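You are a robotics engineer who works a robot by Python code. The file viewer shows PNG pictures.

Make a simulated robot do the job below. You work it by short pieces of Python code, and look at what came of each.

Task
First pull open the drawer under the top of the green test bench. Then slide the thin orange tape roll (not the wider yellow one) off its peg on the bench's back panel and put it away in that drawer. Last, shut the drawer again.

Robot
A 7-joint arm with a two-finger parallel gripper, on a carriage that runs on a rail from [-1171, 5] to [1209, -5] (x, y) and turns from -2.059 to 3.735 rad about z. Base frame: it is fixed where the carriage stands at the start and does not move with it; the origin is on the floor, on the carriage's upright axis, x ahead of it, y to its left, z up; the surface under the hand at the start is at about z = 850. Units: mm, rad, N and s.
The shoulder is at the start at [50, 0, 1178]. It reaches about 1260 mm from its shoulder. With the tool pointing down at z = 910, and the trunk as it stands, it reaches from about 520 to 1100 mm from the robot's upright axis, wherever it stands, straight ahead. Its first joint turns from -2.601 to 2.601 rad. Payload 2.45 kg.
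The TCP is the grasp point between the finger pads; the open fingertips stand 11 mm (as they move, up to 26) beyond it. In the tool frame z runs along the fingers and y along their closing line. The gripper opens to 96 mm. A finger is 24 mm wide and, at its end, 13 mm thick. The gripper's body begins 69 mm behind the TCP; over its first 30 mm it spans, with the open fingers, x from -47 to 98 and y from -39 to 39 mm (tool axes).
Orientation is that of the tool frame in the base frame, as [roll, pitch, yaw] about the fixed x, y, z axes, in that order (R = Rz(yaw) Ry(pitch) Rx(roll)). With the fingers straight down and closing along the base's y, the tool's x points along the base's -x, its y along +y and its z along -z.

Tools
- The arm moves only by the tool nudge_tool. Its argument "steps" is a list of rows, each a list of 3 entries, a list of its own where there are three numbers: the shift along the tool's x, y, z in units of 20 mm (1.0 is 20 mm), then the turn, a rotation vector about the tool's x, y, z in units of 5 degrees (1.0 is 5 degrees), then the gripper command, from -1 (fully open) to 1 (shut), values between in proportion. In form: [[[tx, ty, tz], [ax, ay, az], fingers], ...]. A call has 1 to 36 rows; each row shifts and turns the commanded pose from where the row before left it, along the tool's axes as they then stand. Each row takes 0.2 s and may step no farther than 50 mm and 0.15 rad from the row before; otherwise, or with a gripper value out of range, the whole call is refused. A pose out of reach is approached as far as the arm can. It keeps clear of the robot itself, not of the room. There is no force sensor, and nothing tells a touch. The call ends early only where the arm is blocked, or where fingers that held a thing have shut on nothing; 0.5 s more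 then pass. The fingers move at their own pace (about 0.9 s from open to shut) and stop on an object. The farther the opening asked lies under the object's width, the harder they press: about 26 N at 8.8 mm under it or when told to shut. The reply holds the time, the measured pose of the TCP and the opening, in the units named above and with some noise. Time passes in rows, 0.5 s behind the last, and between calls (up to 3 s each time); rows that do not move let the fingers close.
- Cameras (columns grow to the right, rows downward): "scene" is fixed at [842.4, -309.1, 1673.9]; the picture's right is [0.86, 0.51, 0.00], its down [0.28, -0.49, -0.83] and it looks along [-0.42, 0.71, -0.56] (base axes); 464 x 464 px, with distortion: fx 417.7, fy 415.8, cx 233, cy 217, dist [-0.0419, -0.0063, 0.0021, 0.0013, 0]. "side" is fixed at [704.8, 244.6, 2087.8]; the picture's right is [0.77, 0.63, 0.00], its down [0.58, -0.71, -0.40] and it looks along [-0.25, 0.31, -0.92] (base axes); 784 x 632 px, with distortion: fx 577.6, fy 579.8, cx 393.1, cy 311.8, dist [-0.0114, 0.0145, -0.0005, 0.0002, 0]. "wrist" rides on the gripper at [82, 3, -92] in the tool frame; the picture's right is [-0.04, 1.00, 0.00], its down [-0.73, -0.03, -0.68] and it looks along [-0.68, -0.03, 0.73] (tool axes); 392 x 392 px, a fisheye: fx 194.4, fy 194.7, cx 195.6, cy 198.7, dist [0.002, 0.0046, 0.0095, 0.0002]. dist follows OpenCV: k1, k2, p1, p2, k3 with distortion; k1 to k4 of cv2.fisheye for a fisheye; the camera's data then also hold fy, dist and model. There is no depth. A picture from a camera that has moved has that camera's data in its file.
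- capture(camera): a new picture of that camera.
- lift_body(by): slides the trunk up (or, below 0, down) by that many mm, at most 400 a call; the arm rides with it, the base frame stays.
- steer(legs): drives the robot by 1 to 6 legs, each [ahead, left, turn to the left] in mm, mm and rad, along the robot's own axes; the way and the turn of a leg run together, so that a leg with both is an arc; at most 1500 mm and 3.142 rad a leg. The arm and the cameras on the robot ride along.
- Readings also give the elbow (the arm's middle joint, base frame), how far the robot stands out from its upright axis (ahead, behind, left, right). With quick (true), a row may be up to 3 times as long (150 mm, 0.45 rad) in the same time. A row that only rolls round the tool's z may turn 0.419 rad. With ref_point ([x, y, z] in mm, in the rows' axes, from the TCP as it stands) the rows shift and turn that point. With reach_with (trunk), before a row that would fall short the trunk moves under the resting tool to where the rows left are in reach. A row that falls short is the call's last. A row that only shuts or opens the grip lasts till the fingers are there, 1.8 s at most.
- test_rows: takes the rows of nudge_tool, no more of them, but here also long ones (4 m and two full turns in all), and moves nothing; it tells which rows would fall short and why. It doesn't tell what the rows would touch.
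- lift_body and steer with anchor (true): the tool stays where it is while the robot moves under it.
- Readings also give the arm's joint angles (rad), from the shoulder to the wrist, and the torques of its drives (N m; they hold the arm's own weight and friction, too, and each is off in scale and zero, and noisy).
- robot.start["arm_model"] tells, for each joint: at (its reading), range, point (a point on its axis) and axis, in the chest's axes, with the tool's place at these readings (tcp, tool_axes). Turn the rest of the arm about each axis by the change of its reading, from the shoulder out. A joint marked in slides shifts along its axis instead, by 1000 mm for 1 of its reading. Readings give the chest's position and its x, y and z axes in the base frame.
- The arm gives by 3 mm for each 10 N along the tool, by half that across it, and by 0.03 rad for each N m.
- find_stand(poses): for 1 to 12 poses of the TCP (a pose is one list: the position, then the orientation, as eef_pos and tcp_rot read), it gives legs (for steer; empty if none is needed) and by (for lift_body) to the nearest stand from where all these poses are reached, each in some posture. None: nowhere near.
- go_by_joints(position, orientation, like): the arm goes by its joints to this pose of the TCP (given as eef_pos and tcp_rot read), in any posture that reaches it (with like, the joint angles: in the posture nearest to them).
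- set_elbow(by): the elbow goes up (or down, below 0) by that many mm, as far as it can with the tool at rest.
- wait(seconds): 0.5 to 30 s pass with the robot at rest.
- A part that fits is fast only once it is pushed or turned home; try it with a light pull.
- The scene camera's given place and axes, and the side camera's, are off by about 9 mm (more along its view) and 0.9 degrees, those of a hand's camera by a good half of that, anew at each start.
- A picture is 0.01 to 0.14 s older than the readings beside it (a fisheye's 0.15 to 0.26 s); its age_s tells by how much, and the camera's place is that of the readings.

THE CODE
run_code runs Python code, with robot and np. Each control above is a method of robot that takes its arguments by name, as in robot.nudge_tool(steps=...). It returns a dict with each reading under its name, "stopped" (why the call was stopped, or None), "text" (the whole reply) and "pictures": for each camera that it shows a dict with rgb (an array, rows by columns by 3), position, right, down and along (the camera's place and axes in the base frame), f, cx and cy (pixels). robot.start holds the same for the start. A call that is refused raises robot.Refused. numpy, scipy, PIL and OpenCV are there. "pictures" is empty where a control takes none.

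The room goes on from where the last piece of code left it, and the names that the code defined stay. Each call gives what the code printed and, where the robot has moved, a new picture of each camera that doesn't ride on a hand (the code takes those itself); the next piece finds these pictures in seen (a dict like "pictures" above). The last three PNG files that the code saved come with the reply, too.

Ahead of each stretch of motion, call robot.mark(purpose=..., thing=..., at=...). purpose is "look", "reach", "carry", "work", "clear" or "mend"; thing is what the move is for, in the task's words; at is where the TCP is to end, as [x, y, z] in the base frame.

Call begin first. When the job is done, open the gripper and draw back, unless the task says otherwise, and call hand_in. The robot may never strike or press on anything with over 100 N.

Request:
begin()

```text
The code runs in /workdir/runs/start0.
t: 0.0
eef_pos: [366.0, 481.2, 1000.2]
tcp_rot: [-3.141, 0.002, -3.141]
finger_gap: 96.1
joint angles: [-0.99, 1.637, 0.049, 0.068, 0.0, -1.637, 0.99]
joint torques: [-1.12, 21.45, 3.97, 2.41, -0.11, -0.03, 0.14]
elbow: [313.6, 396.7, 1208.1]
trunk travel left (down, up): [-683.0, 27.0]
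robot x, y, heading: [-4.3, -1.3, 0.001]
stands out: [1419.0, 1382.0, 551.0, 219.0]
chest position: [-0.1, -0.0, 1177.2]
chest axes: [[1.0, 0.0, 0.0], [0.0, 1.0, 0.0], [0.0, 0.0, 1.0]]
at 0 s; pictures: scene, side
```

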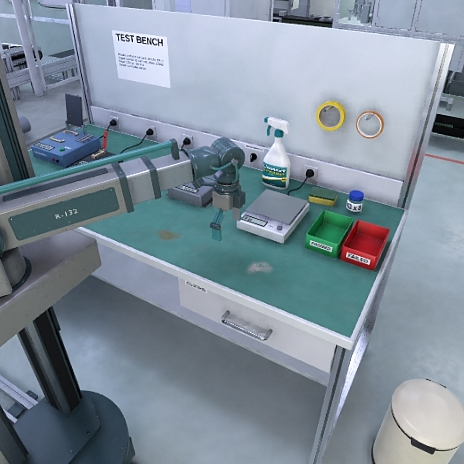

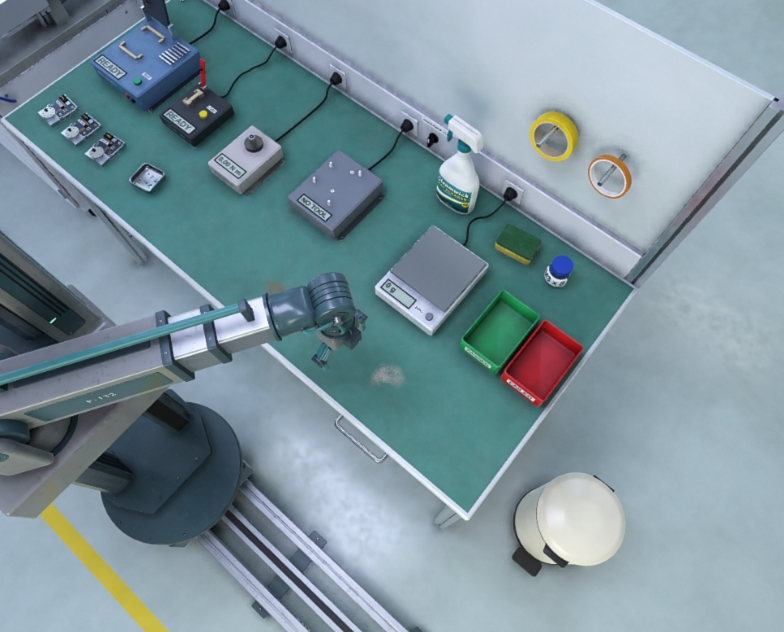

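```python
import cv2, json
from PIL import Image
s=robot.start
print(s.keys())
for k,v in s.items():
    if k not in('pictures',): print(k,v)
for k,v in s['pictures'].items():
    print(k,{a:b for a,b in v.items() if a!='rgb'})
w=robot.capture(camera='wrist')
print(w['text'])
pw=w['pictures']['wrist']
print({a:b for a,b in pw.items() if a!='rgb'})
def save(p,name,box=None,sc=2):
    im=Image.fromarray(p['rgb'] if isinstance(p,dict) else p)
    if box: im=im.crop(box)
    im=im.resize((int(im.width*sc),int(im.height*sc)),Image.BICUBIC); im.save(name)
save(s['pictures']['scene'],'a.png',sc=2.5)
save(s['pictures']['side'],'b.png',sc=2)
save(pw,'c.png',sc=2.5)
```

```text
dict_keys(['stopped', 'text', 't', 'eef_pos', 'tcp_rot', 'finger_gap', 'joint angles', 'joint torques', 'elbow', 'trunk travel left (down, up)', 'robot x, y, heading', 'stands out', 'chest position', 'chest axes', 'pictures', 'arm_model'])
stopped None
text t: 0.0
eef_pos: [366.0, 481.2, 1000.2]
tcp_rot: [-3.141, 0.002, -3.141]
finger_gap: 96.1
joint angles: [-0.99, 1.637, 0.049, 0.068, 0.0, -1.637, 0.99]
joint torques: [-1.12, 21.45, 3.97, 2.41, -0.11, -0.03, 0.14]
elbow: [313.6, 396.7, 1208.1]
trunk travel left (down, up): [-683.0, 27.0]
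robot x, y, heading: [-4.3, -1.3, 0.001]
stands out: [1419.0, 1382.0, 551.0, 219.0]
chest position: [-0.1, -0.0, 1177.2]
chest axes: [[1.0, 0.0, 0.0], [0.0, 1.0, 0.0], [0.0, 0.0, 1.0]]
t 0.0
eef_pos [366.0, 481.2, 1000.2]
tcp_rot [-3.141, 0.002, -3.141]
finger_gap 96.1
joint angles [-0.99, 1.637, 0.049, 0.068, 0.0, -1.637, 0.99]
joint torques [-1.12, 21.45, 3.97, 2.41, -0.11, -0.03, 0.14]
elbow [313.6, 396.7, 1208.1]
trunk travel left (down, up) [-683.0, 27.0]
robot x, y, heading [-4.3, -1.3, 0.001]
stands out [1419.0, 1382.0, 551.0, 219.0]
chest position [-0.1, -0.0, 1177.2]
chest axes [[1.0, 0.0, 0.0], [0.0, 1.0, 0.0], [0.0, 0.0, 1.0]]
arm_model {'at': [-0.98925, 1.63747, 0.04869, 0.06842, 0.0, -1.63747, 0.98925], 'range': [[-2.56563, 2.56563], [0.66323, 2.40855], [0.0, 0.29671], [0.0, 0.29671], [-2.86234, 2.86234], [-2.00713, 2.00713], [-3.00197, 3.00197]], 'point': [[50.0, 0.0, -130.0], [50.0, 0.0, 0.0], [263.1, 324.1, 25.9], [311.5, 397.8, 31.8], [311.5, 397.8, 31.8], [366.3, 481.2, 38.4], [366.3, 481.2, -26.6]], 'axis': [[0.0, 0.0, -1.0], [0.8356, -0.5493, 0.0], [0.5481, 0.8338, 0.0666], [0.5481, 0.8338, 0.0666], [0.5481, 0.8338, 0.0666], [0.8356, -0.5493, 0.0], [0.0, 0.0, -1.0]], 'slides': [False, False, True, True, False, False, False], 'tcp': [366.3, 481.2, -178.2], 'tool_axes': [[-1.0, 0.0, 0.0], [0.0, 1.0, 0.0], [0.0, 0.0, -1.0]]}
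scene {'position': array([ 842.4, -309.1, 1673.9]), 'right': array([0.8626, 0.5059, 0.    ]), 'down': array([ 0.2845, -0.4851, -0.8269]), 'along': array([-0.4183,  0.7133, -0.5623]), 'f': 417.7, 'cx': 233.0, 'cy': 217.0, 'fy': 415.8, 'dist': array([-0.0419, -0.0063,  0.0021,  0.0013,  0.    ]), 'model': 'radial', 'age_s': 0.049}
wrist {'position': array([ 285.5,  484.1, 1091. ]), 'right': array([0.0388, 0.9992, 0.0019]), 'down': array([ 0.7348, -0.0297,  0.6777]), 'along': array([ 0.6771, -0.025 , -0.7353]), 'f': 194.4, 'cx': 195.6, 'cy': 198.7, 'fy': 194.7, 'dist': array([0.002 , 0.0046, 0.0095, 0.0002]), 'model': 'fisheye', 'age_s': 0.211}
side {'position': array([ 704.8,  244.6, 2087.8]), 'right': array([0.7747, 0.6323, 0.    ]), 'down': array([ 0.5793, -0.7097, -0.401 ]), 'along': array([-0.2535,  0.3106, -0.9161]), 'f': 577.6, 'cx': 393.1, 'cy': 311.8, 'fy': 579.8, 'dist': array([-0.0114,  0.0145, -0.0005,  0.0002,  0.    ]), 'model': 'radial', 'age_s': 0.048}
taken
{'position': array([ 285.5,  484.1, 1091. ]), 'right': array([0.0388, 0.9992, 0.0019]), 'down': array([ 0.7348, -0.0297,  0.6777]), 'along': array([ 0.6771, -0.025 , -0.7353]), 'f': 194.4, 'cx': 195.6, 'cy': 198.7, 'fy': 194.7, 'dist': array([0.002 , 0.0046, 0.0095, 0.0002]), 'model': 'fisheye', 'age_s': 0.211}
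at 0 s; pictures: a.png, b.png, c.png
```

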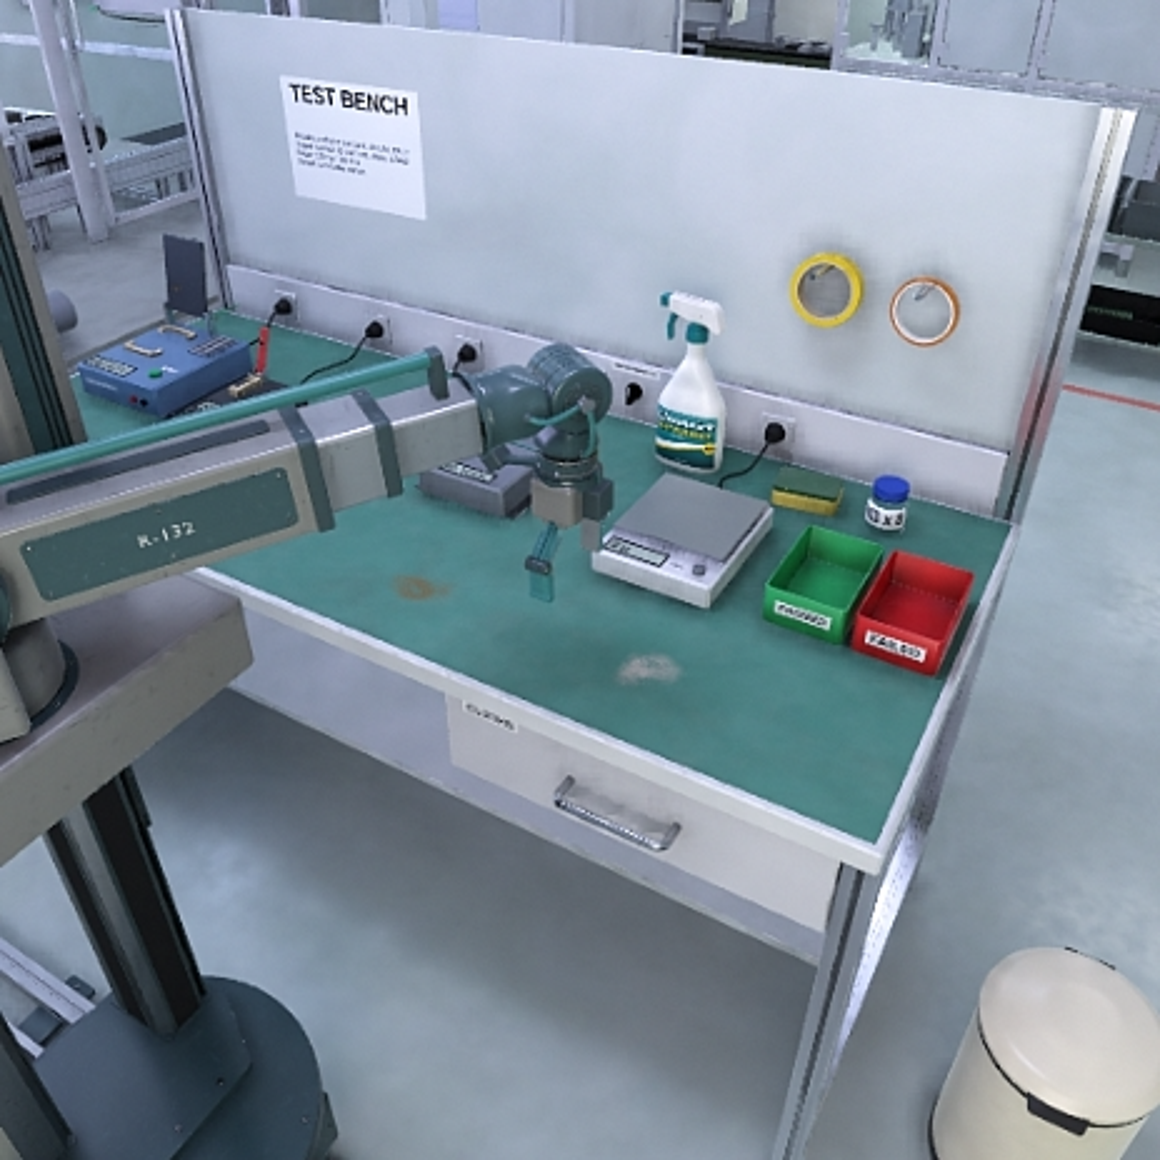

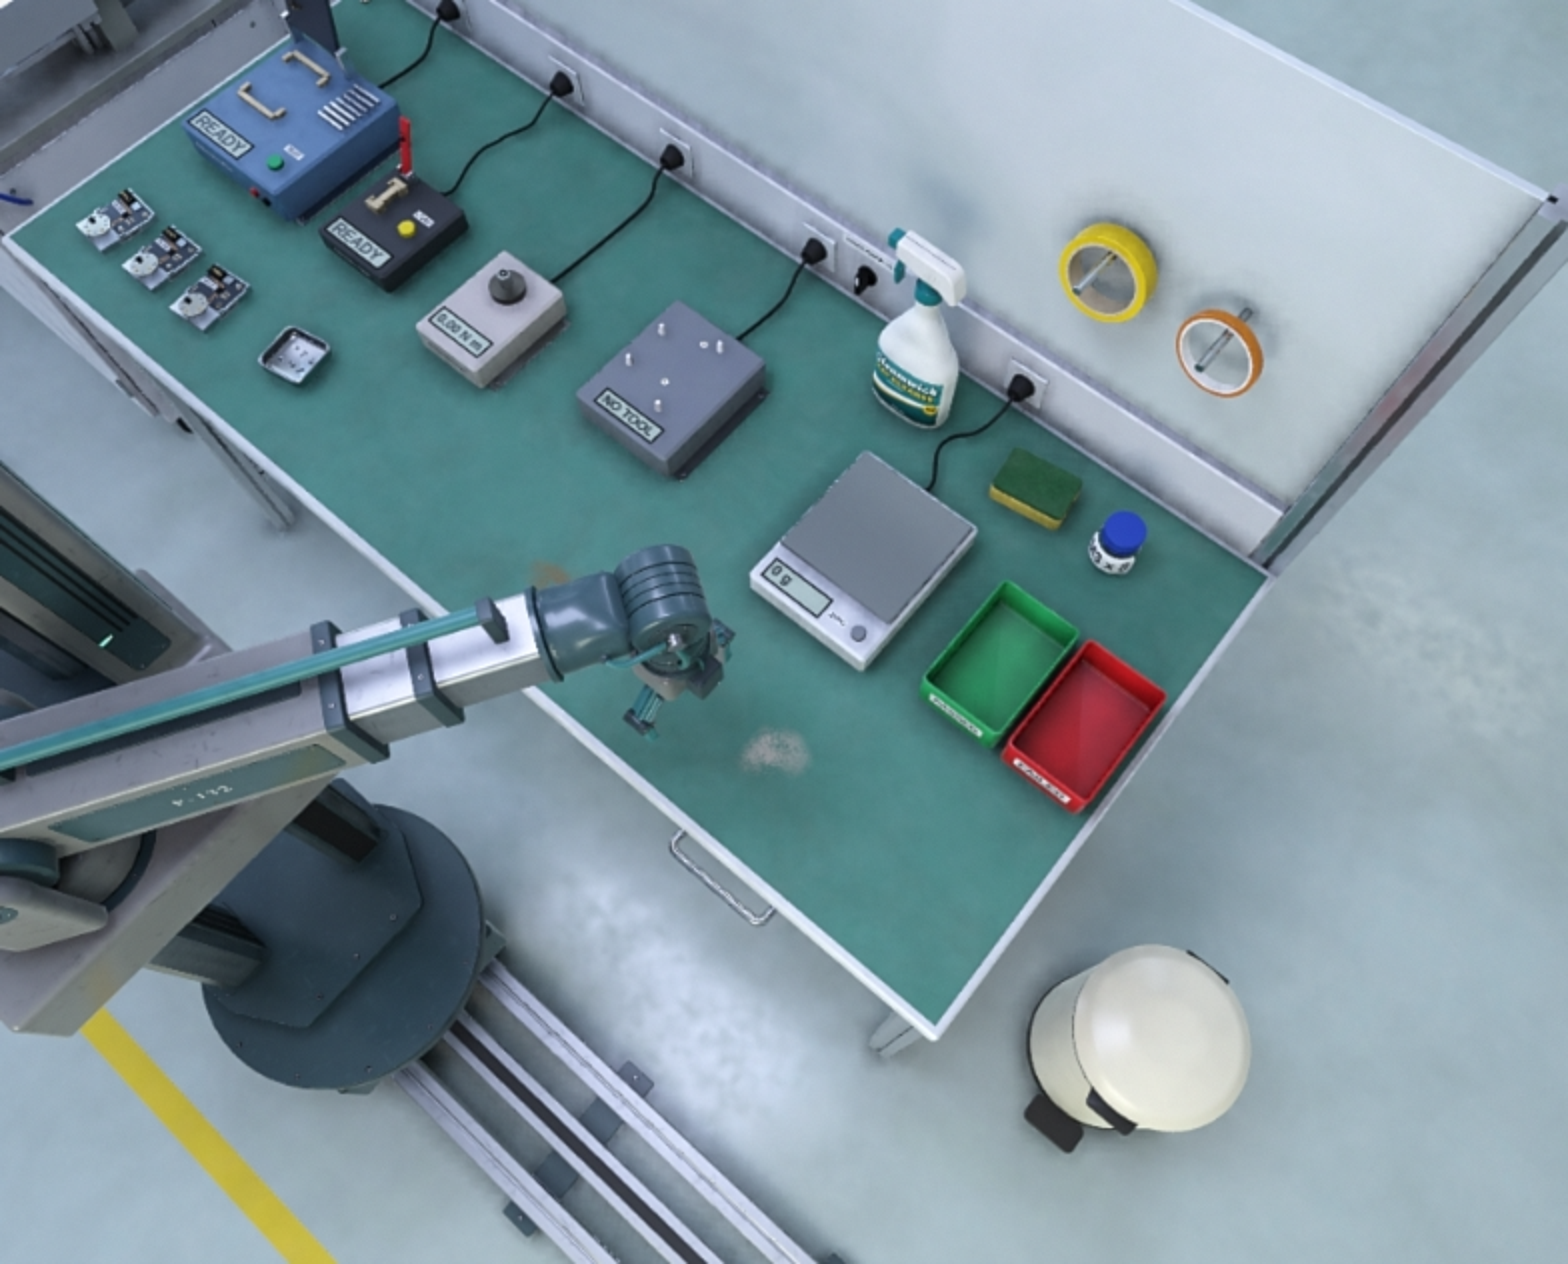

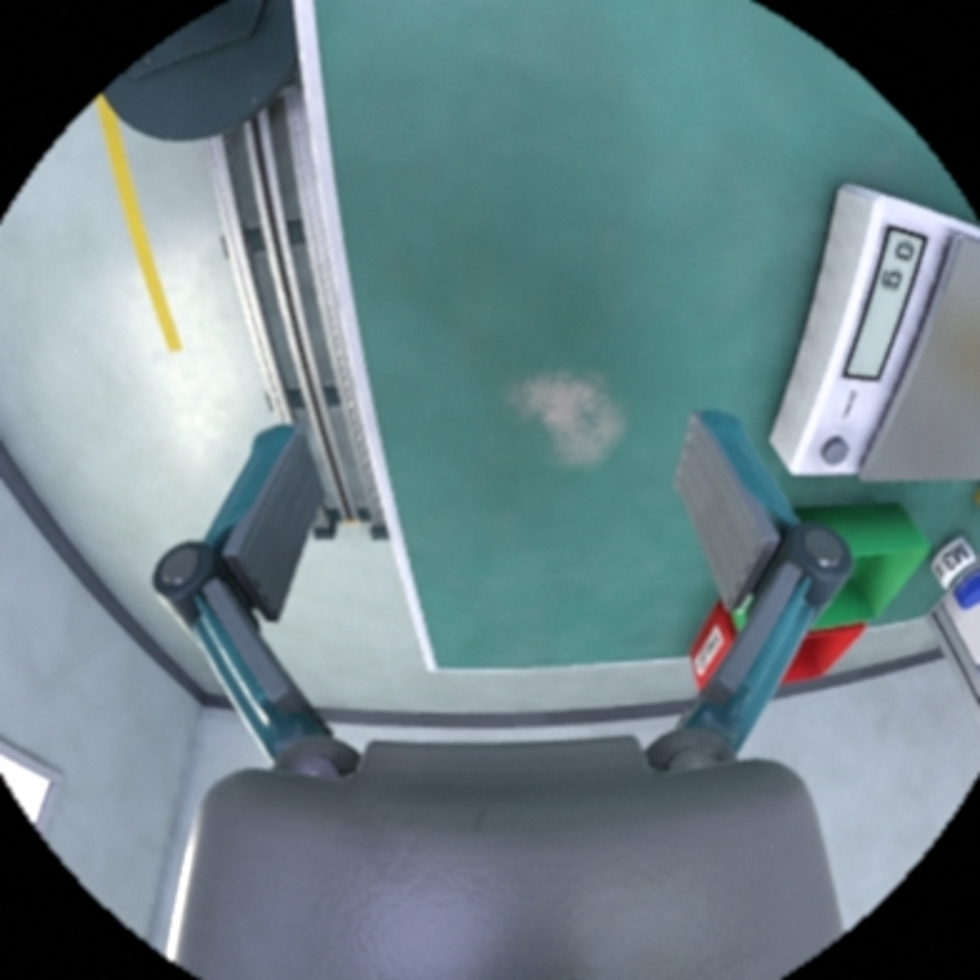

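```python
from scipy.spatial.transform import Rotation as Rot
from scipy.optimize import least_squares
def camR(p): 
    R=np.array([p['right'],p['down'],p['along']]).T
    u,_,vt=np.linalg.svd(R); return u@vt
def K(p): return np.array([[p['f'],0,p['cx']],[0,p['fy'],p['cy']],[0,0,1.]])
def ray(p,uv):
    a=np.array(uv,float).reshape(1,1,2)
    if p['model']=='fisheye':
        x=(uv[0]-p['cx'])/p['f']; y=(uv[1]-p['cy'])/p['fy']; td=np.hypot(x,y); k=p['dist']; t=td
        for i in range(20): t=td/(1+k[0]*t**2+k[1]*t**4+k[2]*t**6+k[3]*t**8)
        d=np.array([x/td*np.sin(t),y/td*np.sin(t),np.cos(t)])
    else:
        n=cv2.undistortPoints(a,K(p),np.array(p['dist'])).ravel(); d=np.array([n[0],n[1],1.])
    d=camR(p)@d; return np.array(p['position'],float),d/np.linalg.norm(d)
def proj(p,X):
    X=np.atleast_2d(np.array(X,float)); c=(X-p['position'])@camR(p)
    if p['model']=='fisheye':
        r=np.hypot(c[:,0],c[:,1]); t=np.arctan2(r,c[:,2]); k=p['dist']
        td=t*(1+k[0]*t**2+k[1]*t**4+k[2]*t**6+k[3]*t**8)
        return np.c_[p['cx']+p['f']*td*c[:,0]/r,p['cy']+p['fy']*td*c[:,1]/r]
    return cv2.projectPoints(c,np.zeros(3),np.zeros(3),K(p),np.array(p['dist']))[0].reshape(-1,2)
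def tri(*obs):
    A=np.zeros((3,3));b=np.zeros(3);rs=[ray(p,uv) for p,uv in obs]
    for o,d in rs:
        M=np.eye(3)-np.outer(d,d);A+=M;b+=M@o
    X=np.linalg.solve(A,b)
    return X.round(1),[round(float(np.linalg.norm(np.cross(X-o,d))),1) for o,d in rs]
def onpl(p,uv,ax,val):
    o,d=ray(p,uv); return (o+d*(val-o[ax])/d[ax]).round(1)
def avg(cam,n=6):
    ps=[robot.capture(camera=cam)['pictures'][cam] for i in range(n)]
    p=dict(ps[-1]); p['rgb']=np.mean([q['rgb'].astype(float) for q in ps],0).round().astype(np.uint8)
    for k in('position','right','down','along'): p[k]=np.mean([q[k] for q in ps],0)
    return p
from PIL import ImageDraw
def zoom(p,box,name,sc=8,step=10,pts=None):
    im=Image.fromarray(p['rgb']).crop(box); im=im.resize((im.width*sc,im.height*sc),Image.BICUBIC)
    d=ImageDraw.Draw(im)
    for x in range((box[0]//step+1)*step,box[2],step):
        X=(x-box[0]+.5)*sc; d.line([X,0,X,8],fill='red'); d.text((X+2,8),str(x),fill='red')
        for y in range((box[1]//step+1)*step,box[3],step):
            Y=(y-box[1]+.5)*sc; d.point([(X,Y),(X+1,Y),(X,Y+1),(X+1,Y+1)],fill='magenta')
    for y in range((box[1]//step+1)*step,box[3],step):
        Y=(y-box[1]+.5)*sc; d.line([0,Y,8,Y],fill='red'); d.text((10,Y-5),str(y),fill='red')
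    if pts is not None:
        for u,v in pts:
            X=(u-box[0]+.5)*sc;Y=(v-box[1]+.5)*sc; d.ellipse([X-1.5,Y-1.5,X+1.5,Y+1.5],fill='lime')
    im.save(name)
S0=avg('scene');D0=avg('side');W0=avg('wrist')
zoom(S0,(170,270,370,390),'a.png',6)
zoom(D0,(320,390,490,540),'b.png',7)
zoom(D0,(515,95,650,215),'c.png',8)
```

```text
at 0 s; pictures: a.png, b.png, c.png
```

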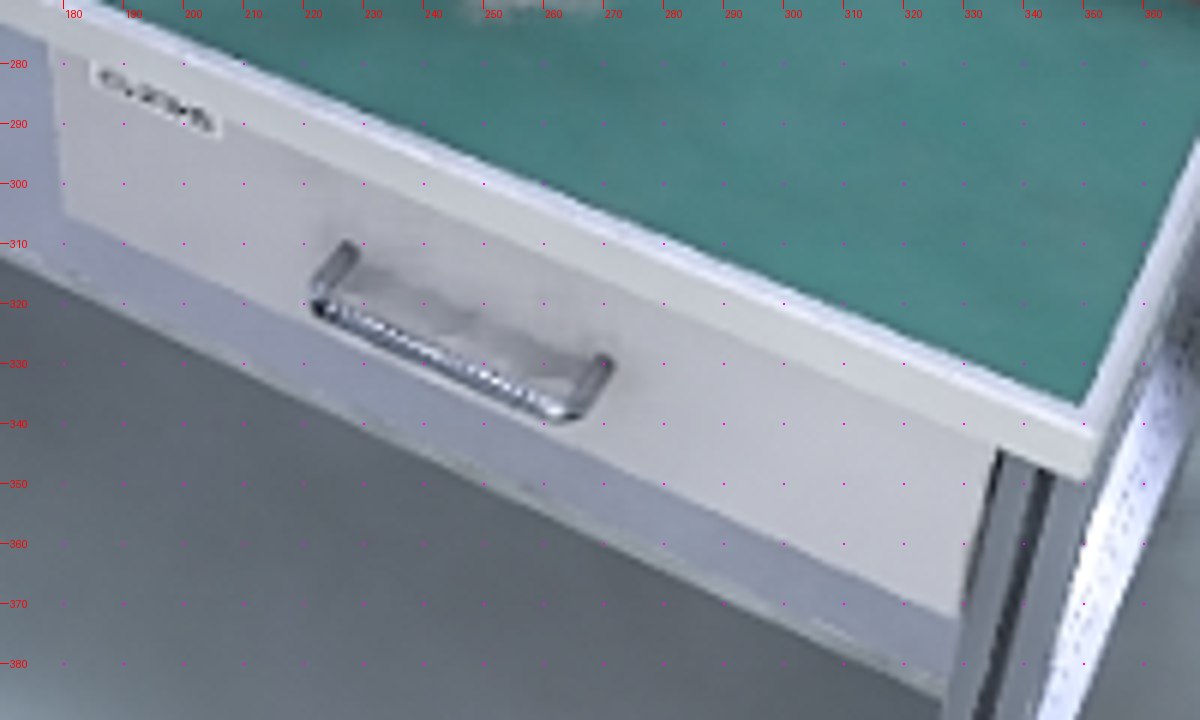

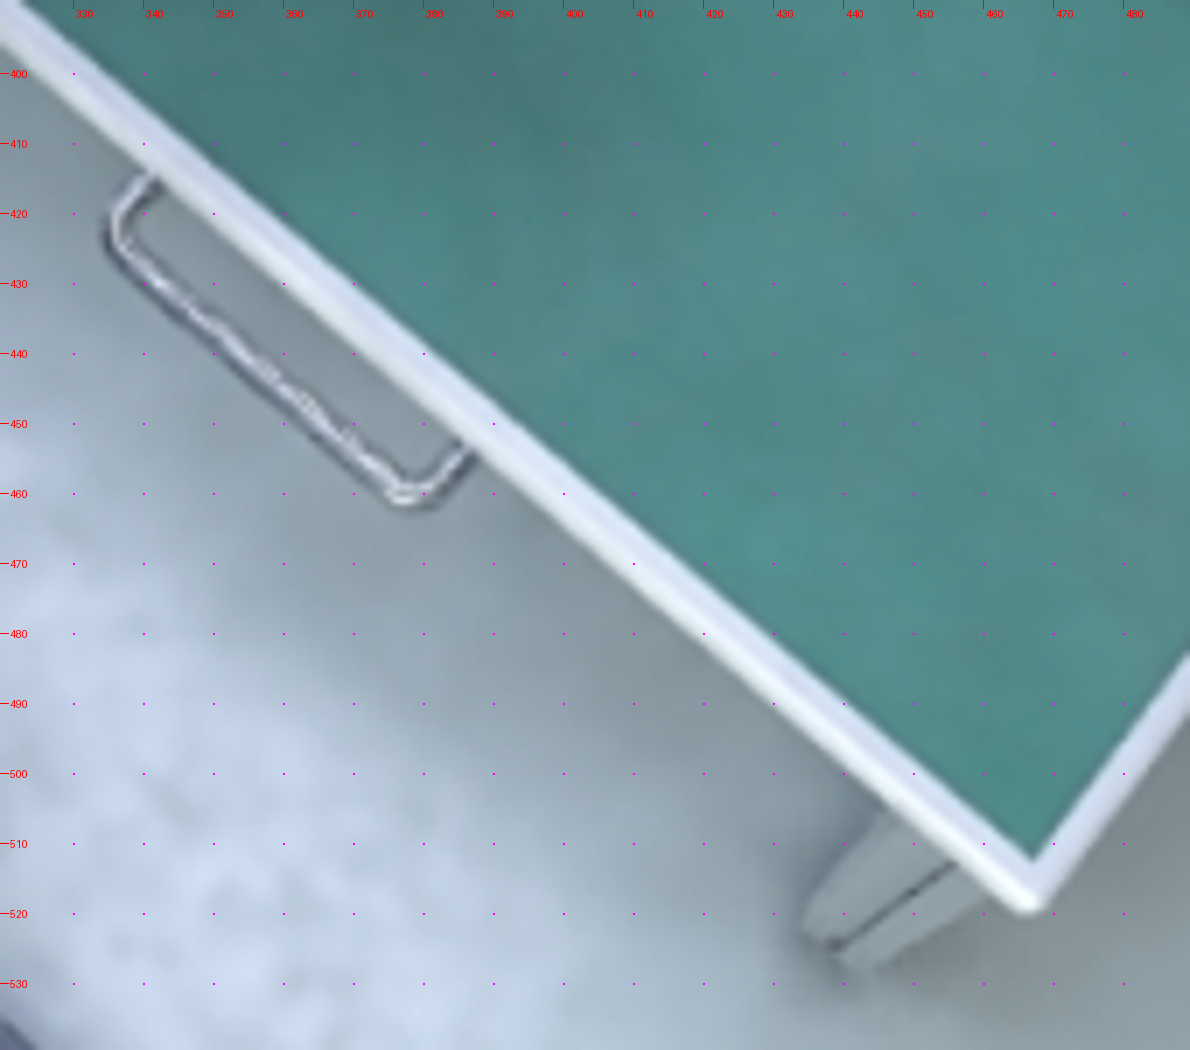

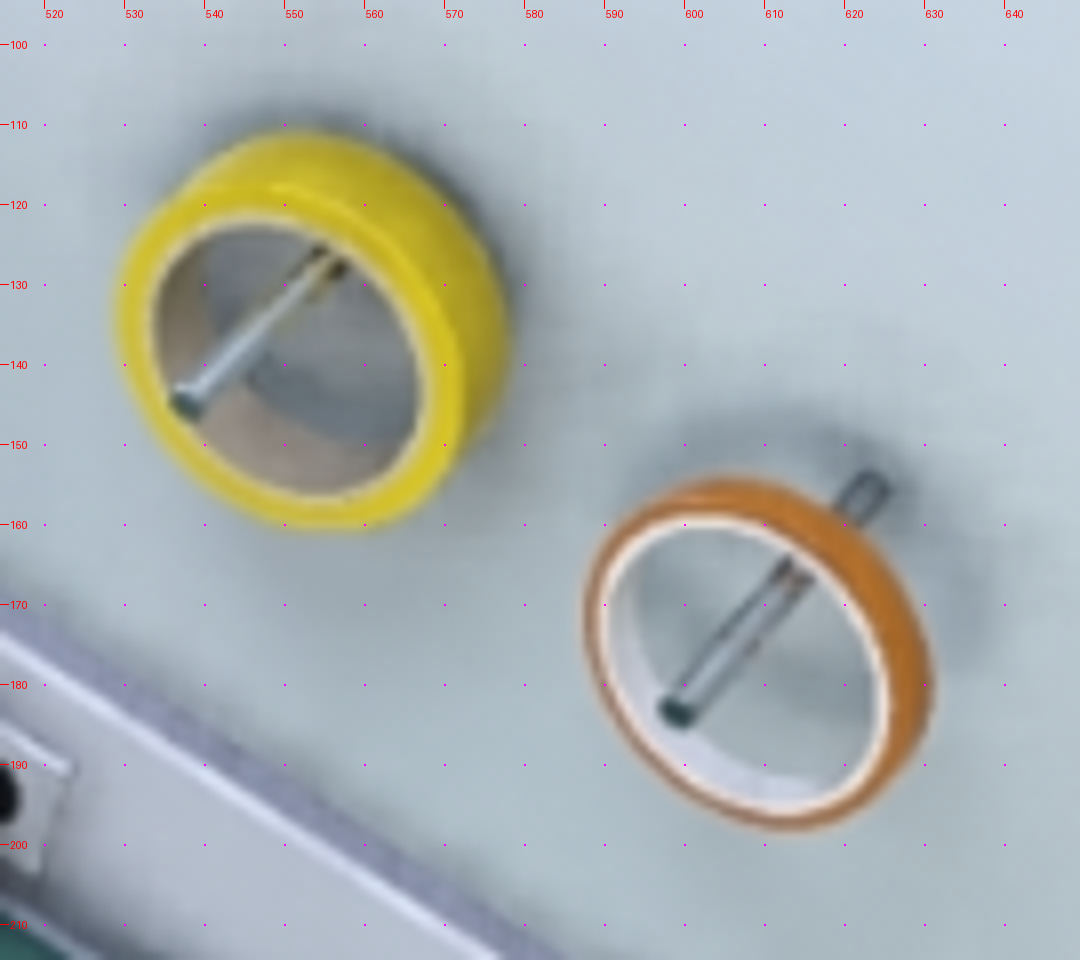

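```python
zoom(S0,(305,90,395,150),'a.png',12)
zoom(S0,(195,170,420,290),'b.png',6)
zoom(D0,(300,215,650,420),'c.png',4)
```

```text
at 0 s; pictures: a.png, b.png, c.png
```

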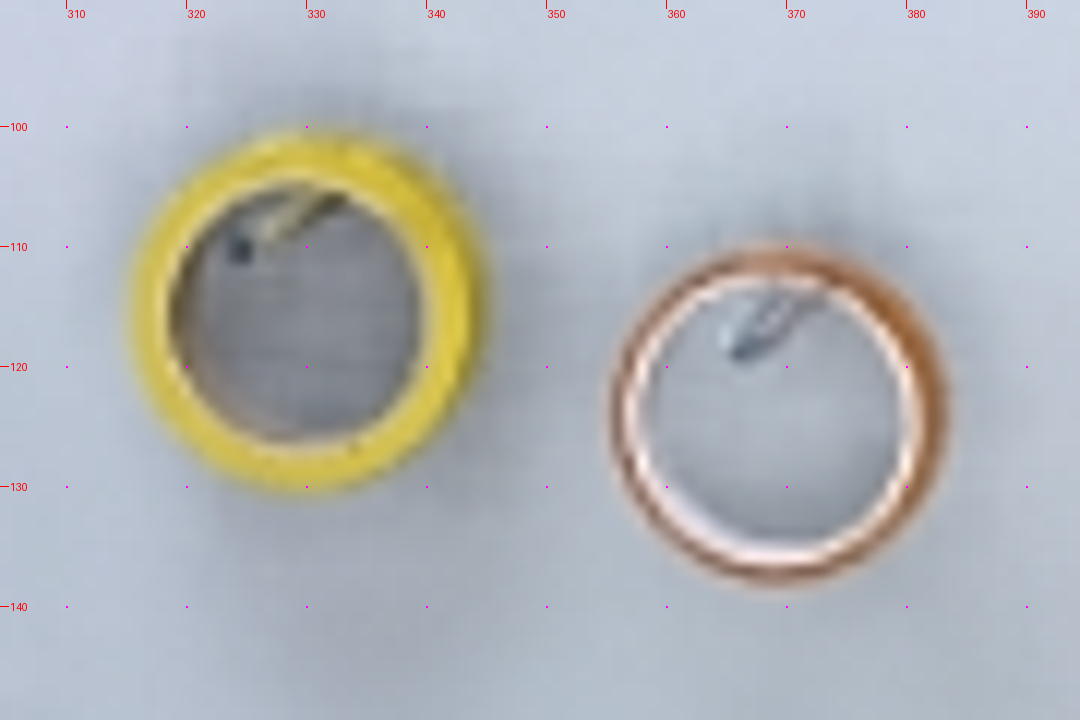

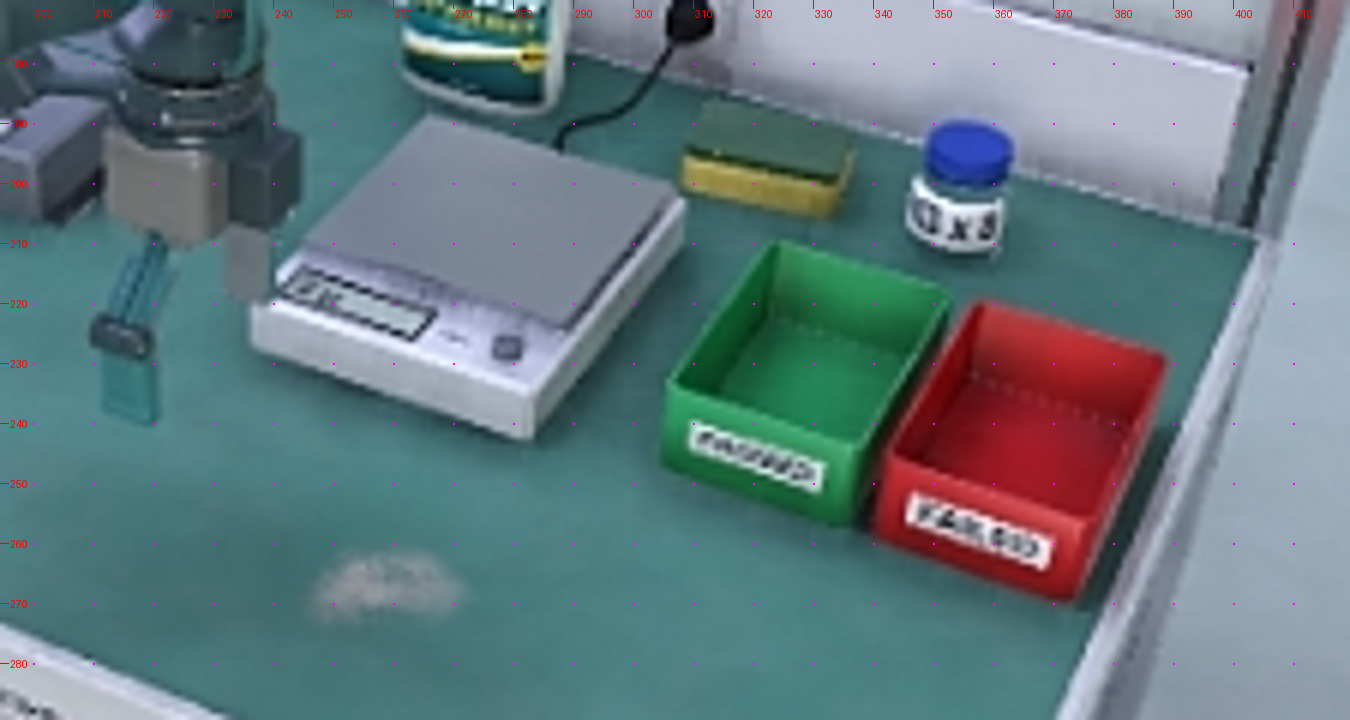

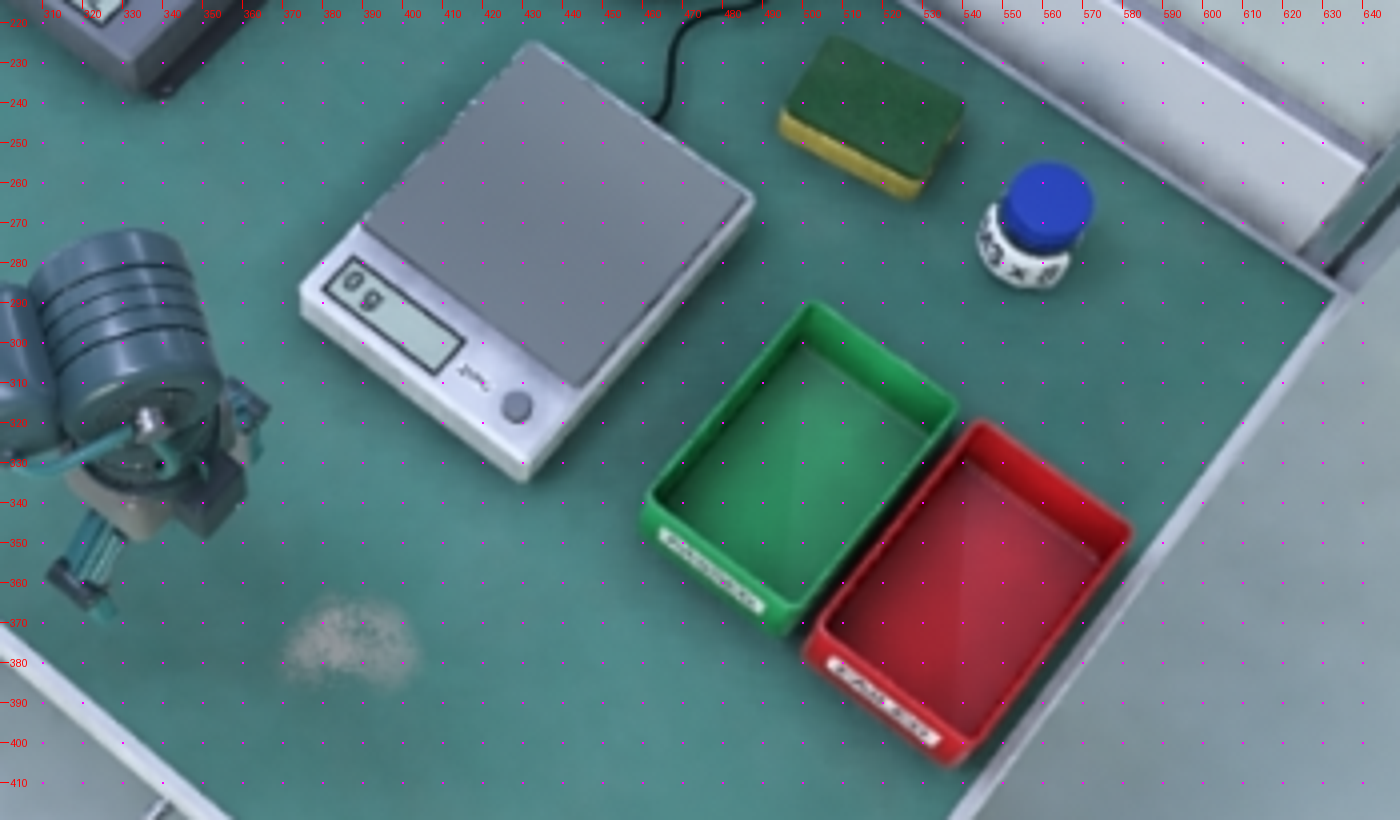

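```python
P={'matFR':((349.3,337.3),(467,512.8),(174.5,266.5)),
'matBR':((403.7,209.8),(633,288),None),
'btn':((278.8,227),(428.6,316),(333.5,179.5)),
'cap':((355.8,194),(562,264.3),None),
'redBR':((388.5,229),(582,347.5),None),
'redBL':((357.5,219.8),(544,319.7),None),
'grBL':((323.7,209.8),(502.7,289.7),None),
'plateFR':((288.5,223.5),(444,311.5),(344,191)),
'pegO':((366.2,118.7),(599,183.6),None),
'pegY':((324.4,110.3),(537.6,145.2),None),
'ringO':((368.6,124.4),(607.5,177.3),None),
'hL':((221.5,320),(333.8,423),None),
'hR':((263.5,339.3),(378.5,462.5),None),
'stain':((259,267),(387.5,375),(228,166)),
}
for k,v in P.items():
    print(k,tri((S0,v[0]),(D0,v[1])), tri((S0,v[0]),(D0,v[1]),(W0,v[2])) if v[2] else '')
for uv in[(467,512.8),(633,288),(329,390),(5,120)]: print(onpl(D0,uv,2,850))
for uv in[(349.3,337.3),(403.7,209.8),(187,270)]: print(onpl(S0,uv,2,850))
for uv in[(174.5,266.5),(126,5),(228,166)]: print(onpl(W0,uv,2,850))
print(proj(S0,[[366,481.2-48-6,989]]),proj(D0,[[366,481.2-48-6,989],[366,481.2+54,989]]))
zoom(W0,(100,50,392,300),'a.png',4)
```

```text
matFR (array([753.2, 411.3, 865.9]), [6.1, 6.1]) (array([751.7, 414. , 854. ]), [7.2, 8.0, 5.8])
matBR (array([ 753.4, 1054.5,  874. ]), [12.1, 12.1]) 
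btn (array([437.9, 681.7, 913.6]), [9.5, 9.5]) (array([434.4, 686.1, 902.3]), [10.6, 10.5, 6.1])
cap (array([597. , 962.2, 938.3]), [11.5, 11.5]) 
redBR (array([739.8, 827. , 926.9]), [9.4, 9.4]) 
redBL (array([641.6, 830.8, 924.4]), [9.1, 9.1]) 
grBL (array([528.9, 833.7, 922.9]), [10.0, 10.0]) 
plateFR (array([458.1, 710.6, 916.7]), [9.8, 9.8]) (array([454.6, 716.4, 905.1]), [10.7, 10.7, 5.0])
pegO (array([ 580.6,  986.6, 1198.4]), [11.5, 11.5]) 
pegY (array([ 442.1,  988.8, 1198.3]), [12.0, 12.0]) 
ringO (array([ 580.5, 1041.2, 1160.8]), [12.0, 12.0]) 
hL (array([400.2, 390.1, 749. ]), [5.7, 5.7]) 
hR (array([538.5, 386.4, 753. ]), [6.4, 6.4]) 
stain (array([445.7, 531.6, 865. ]), [7.3, 7.3]) (array([442.8, 531. , 859.1]), [6.6, 9.7, 7.1])
[759.8 414.9 850. ]
[ 766.6 1073.8  850. ]
[371.3 429.1 850. ]
[-823.   434.1  850. ]
[745.4 423.8 850. ]
[ 738.9 1089.8  850. ]
[253.7 425.8 850. ]
[749.4 410.5 850. ]
[217.1 411.1 850. ]
[443.5 526.5 850. ]
[[218.52374409 244.60639186]] [[319.24395221 369.64445768]
 [354.65902176 330.45908466]]
at 0 s; pictures: a.png
```

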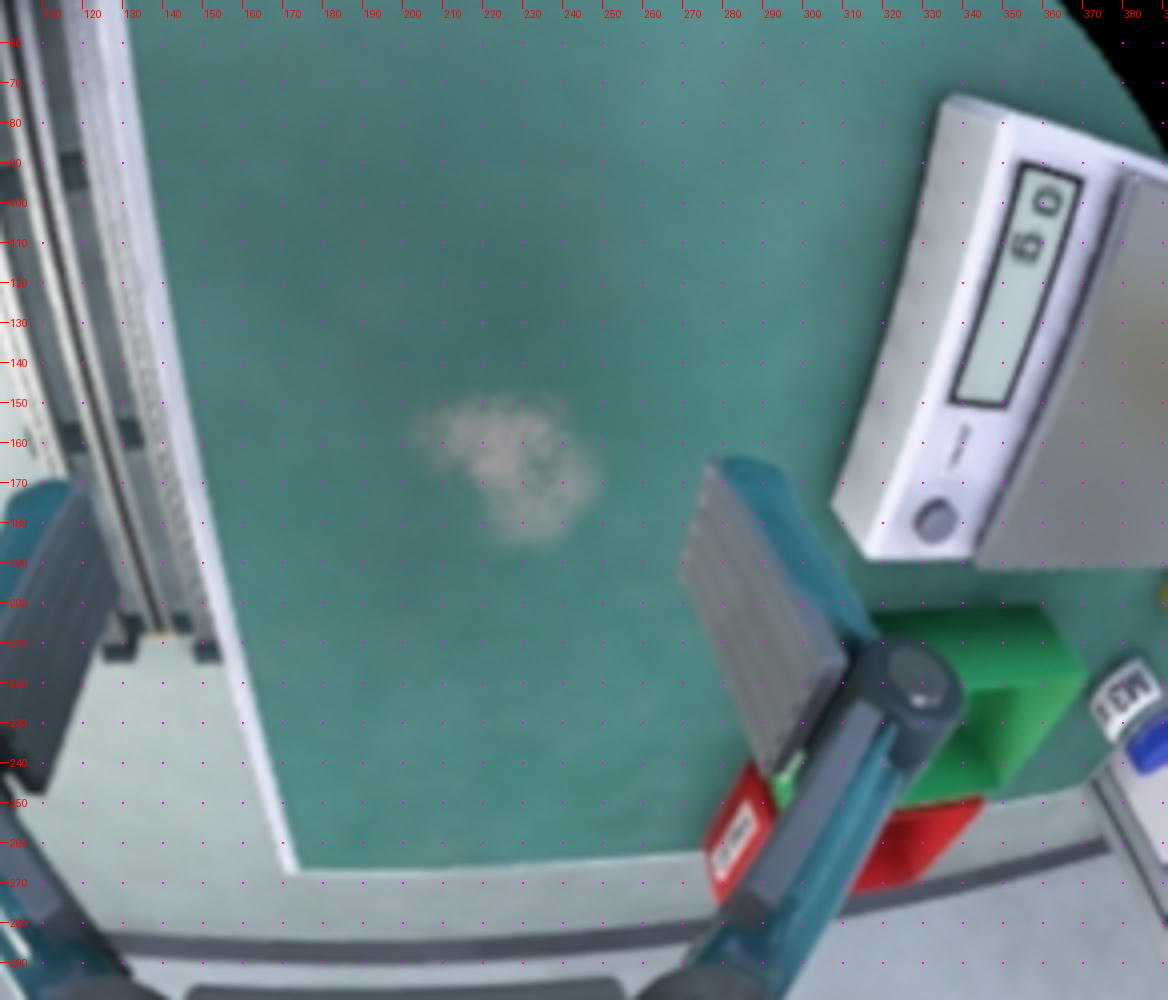

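```python
zoom(W0,(60,140,180,270),'a.png',7)
zoom(S0,(195,175,255,250),'b.png',12,step=5)
zoom(D0,(300,295,380,380),'c.png',11,step=5)
def pose(r): return np.array(r['eef_pos'],float),Rot.from_euler('xyz',r['tcp_rot']).as_matrix()
p0,R0=pose(s)
print(proj(W0,[p0+R0@np.array([x,y,11]) for y in(48,-48) for x in(11,-11)]))
print(R0.T@(W0['position']-p0), R0.T@camR(W0))
```

```text
[[267.99479861 169.28032719]
 [262.25073677 194.42094169]
 [123.23697687 174.18040948]
 [131.18355777 198.47281642]]
[ 80.31650629   2.89379933 -90.96254582] [[-0.03938858 -0.7361131  -0.67571151]
 [ 0.99922124 -0.03059609 -0.02491555]
 [-0.00233346 -0.67616668  0.73674499]]
at 0 s; pictures: a.png, b.png, c.png
```

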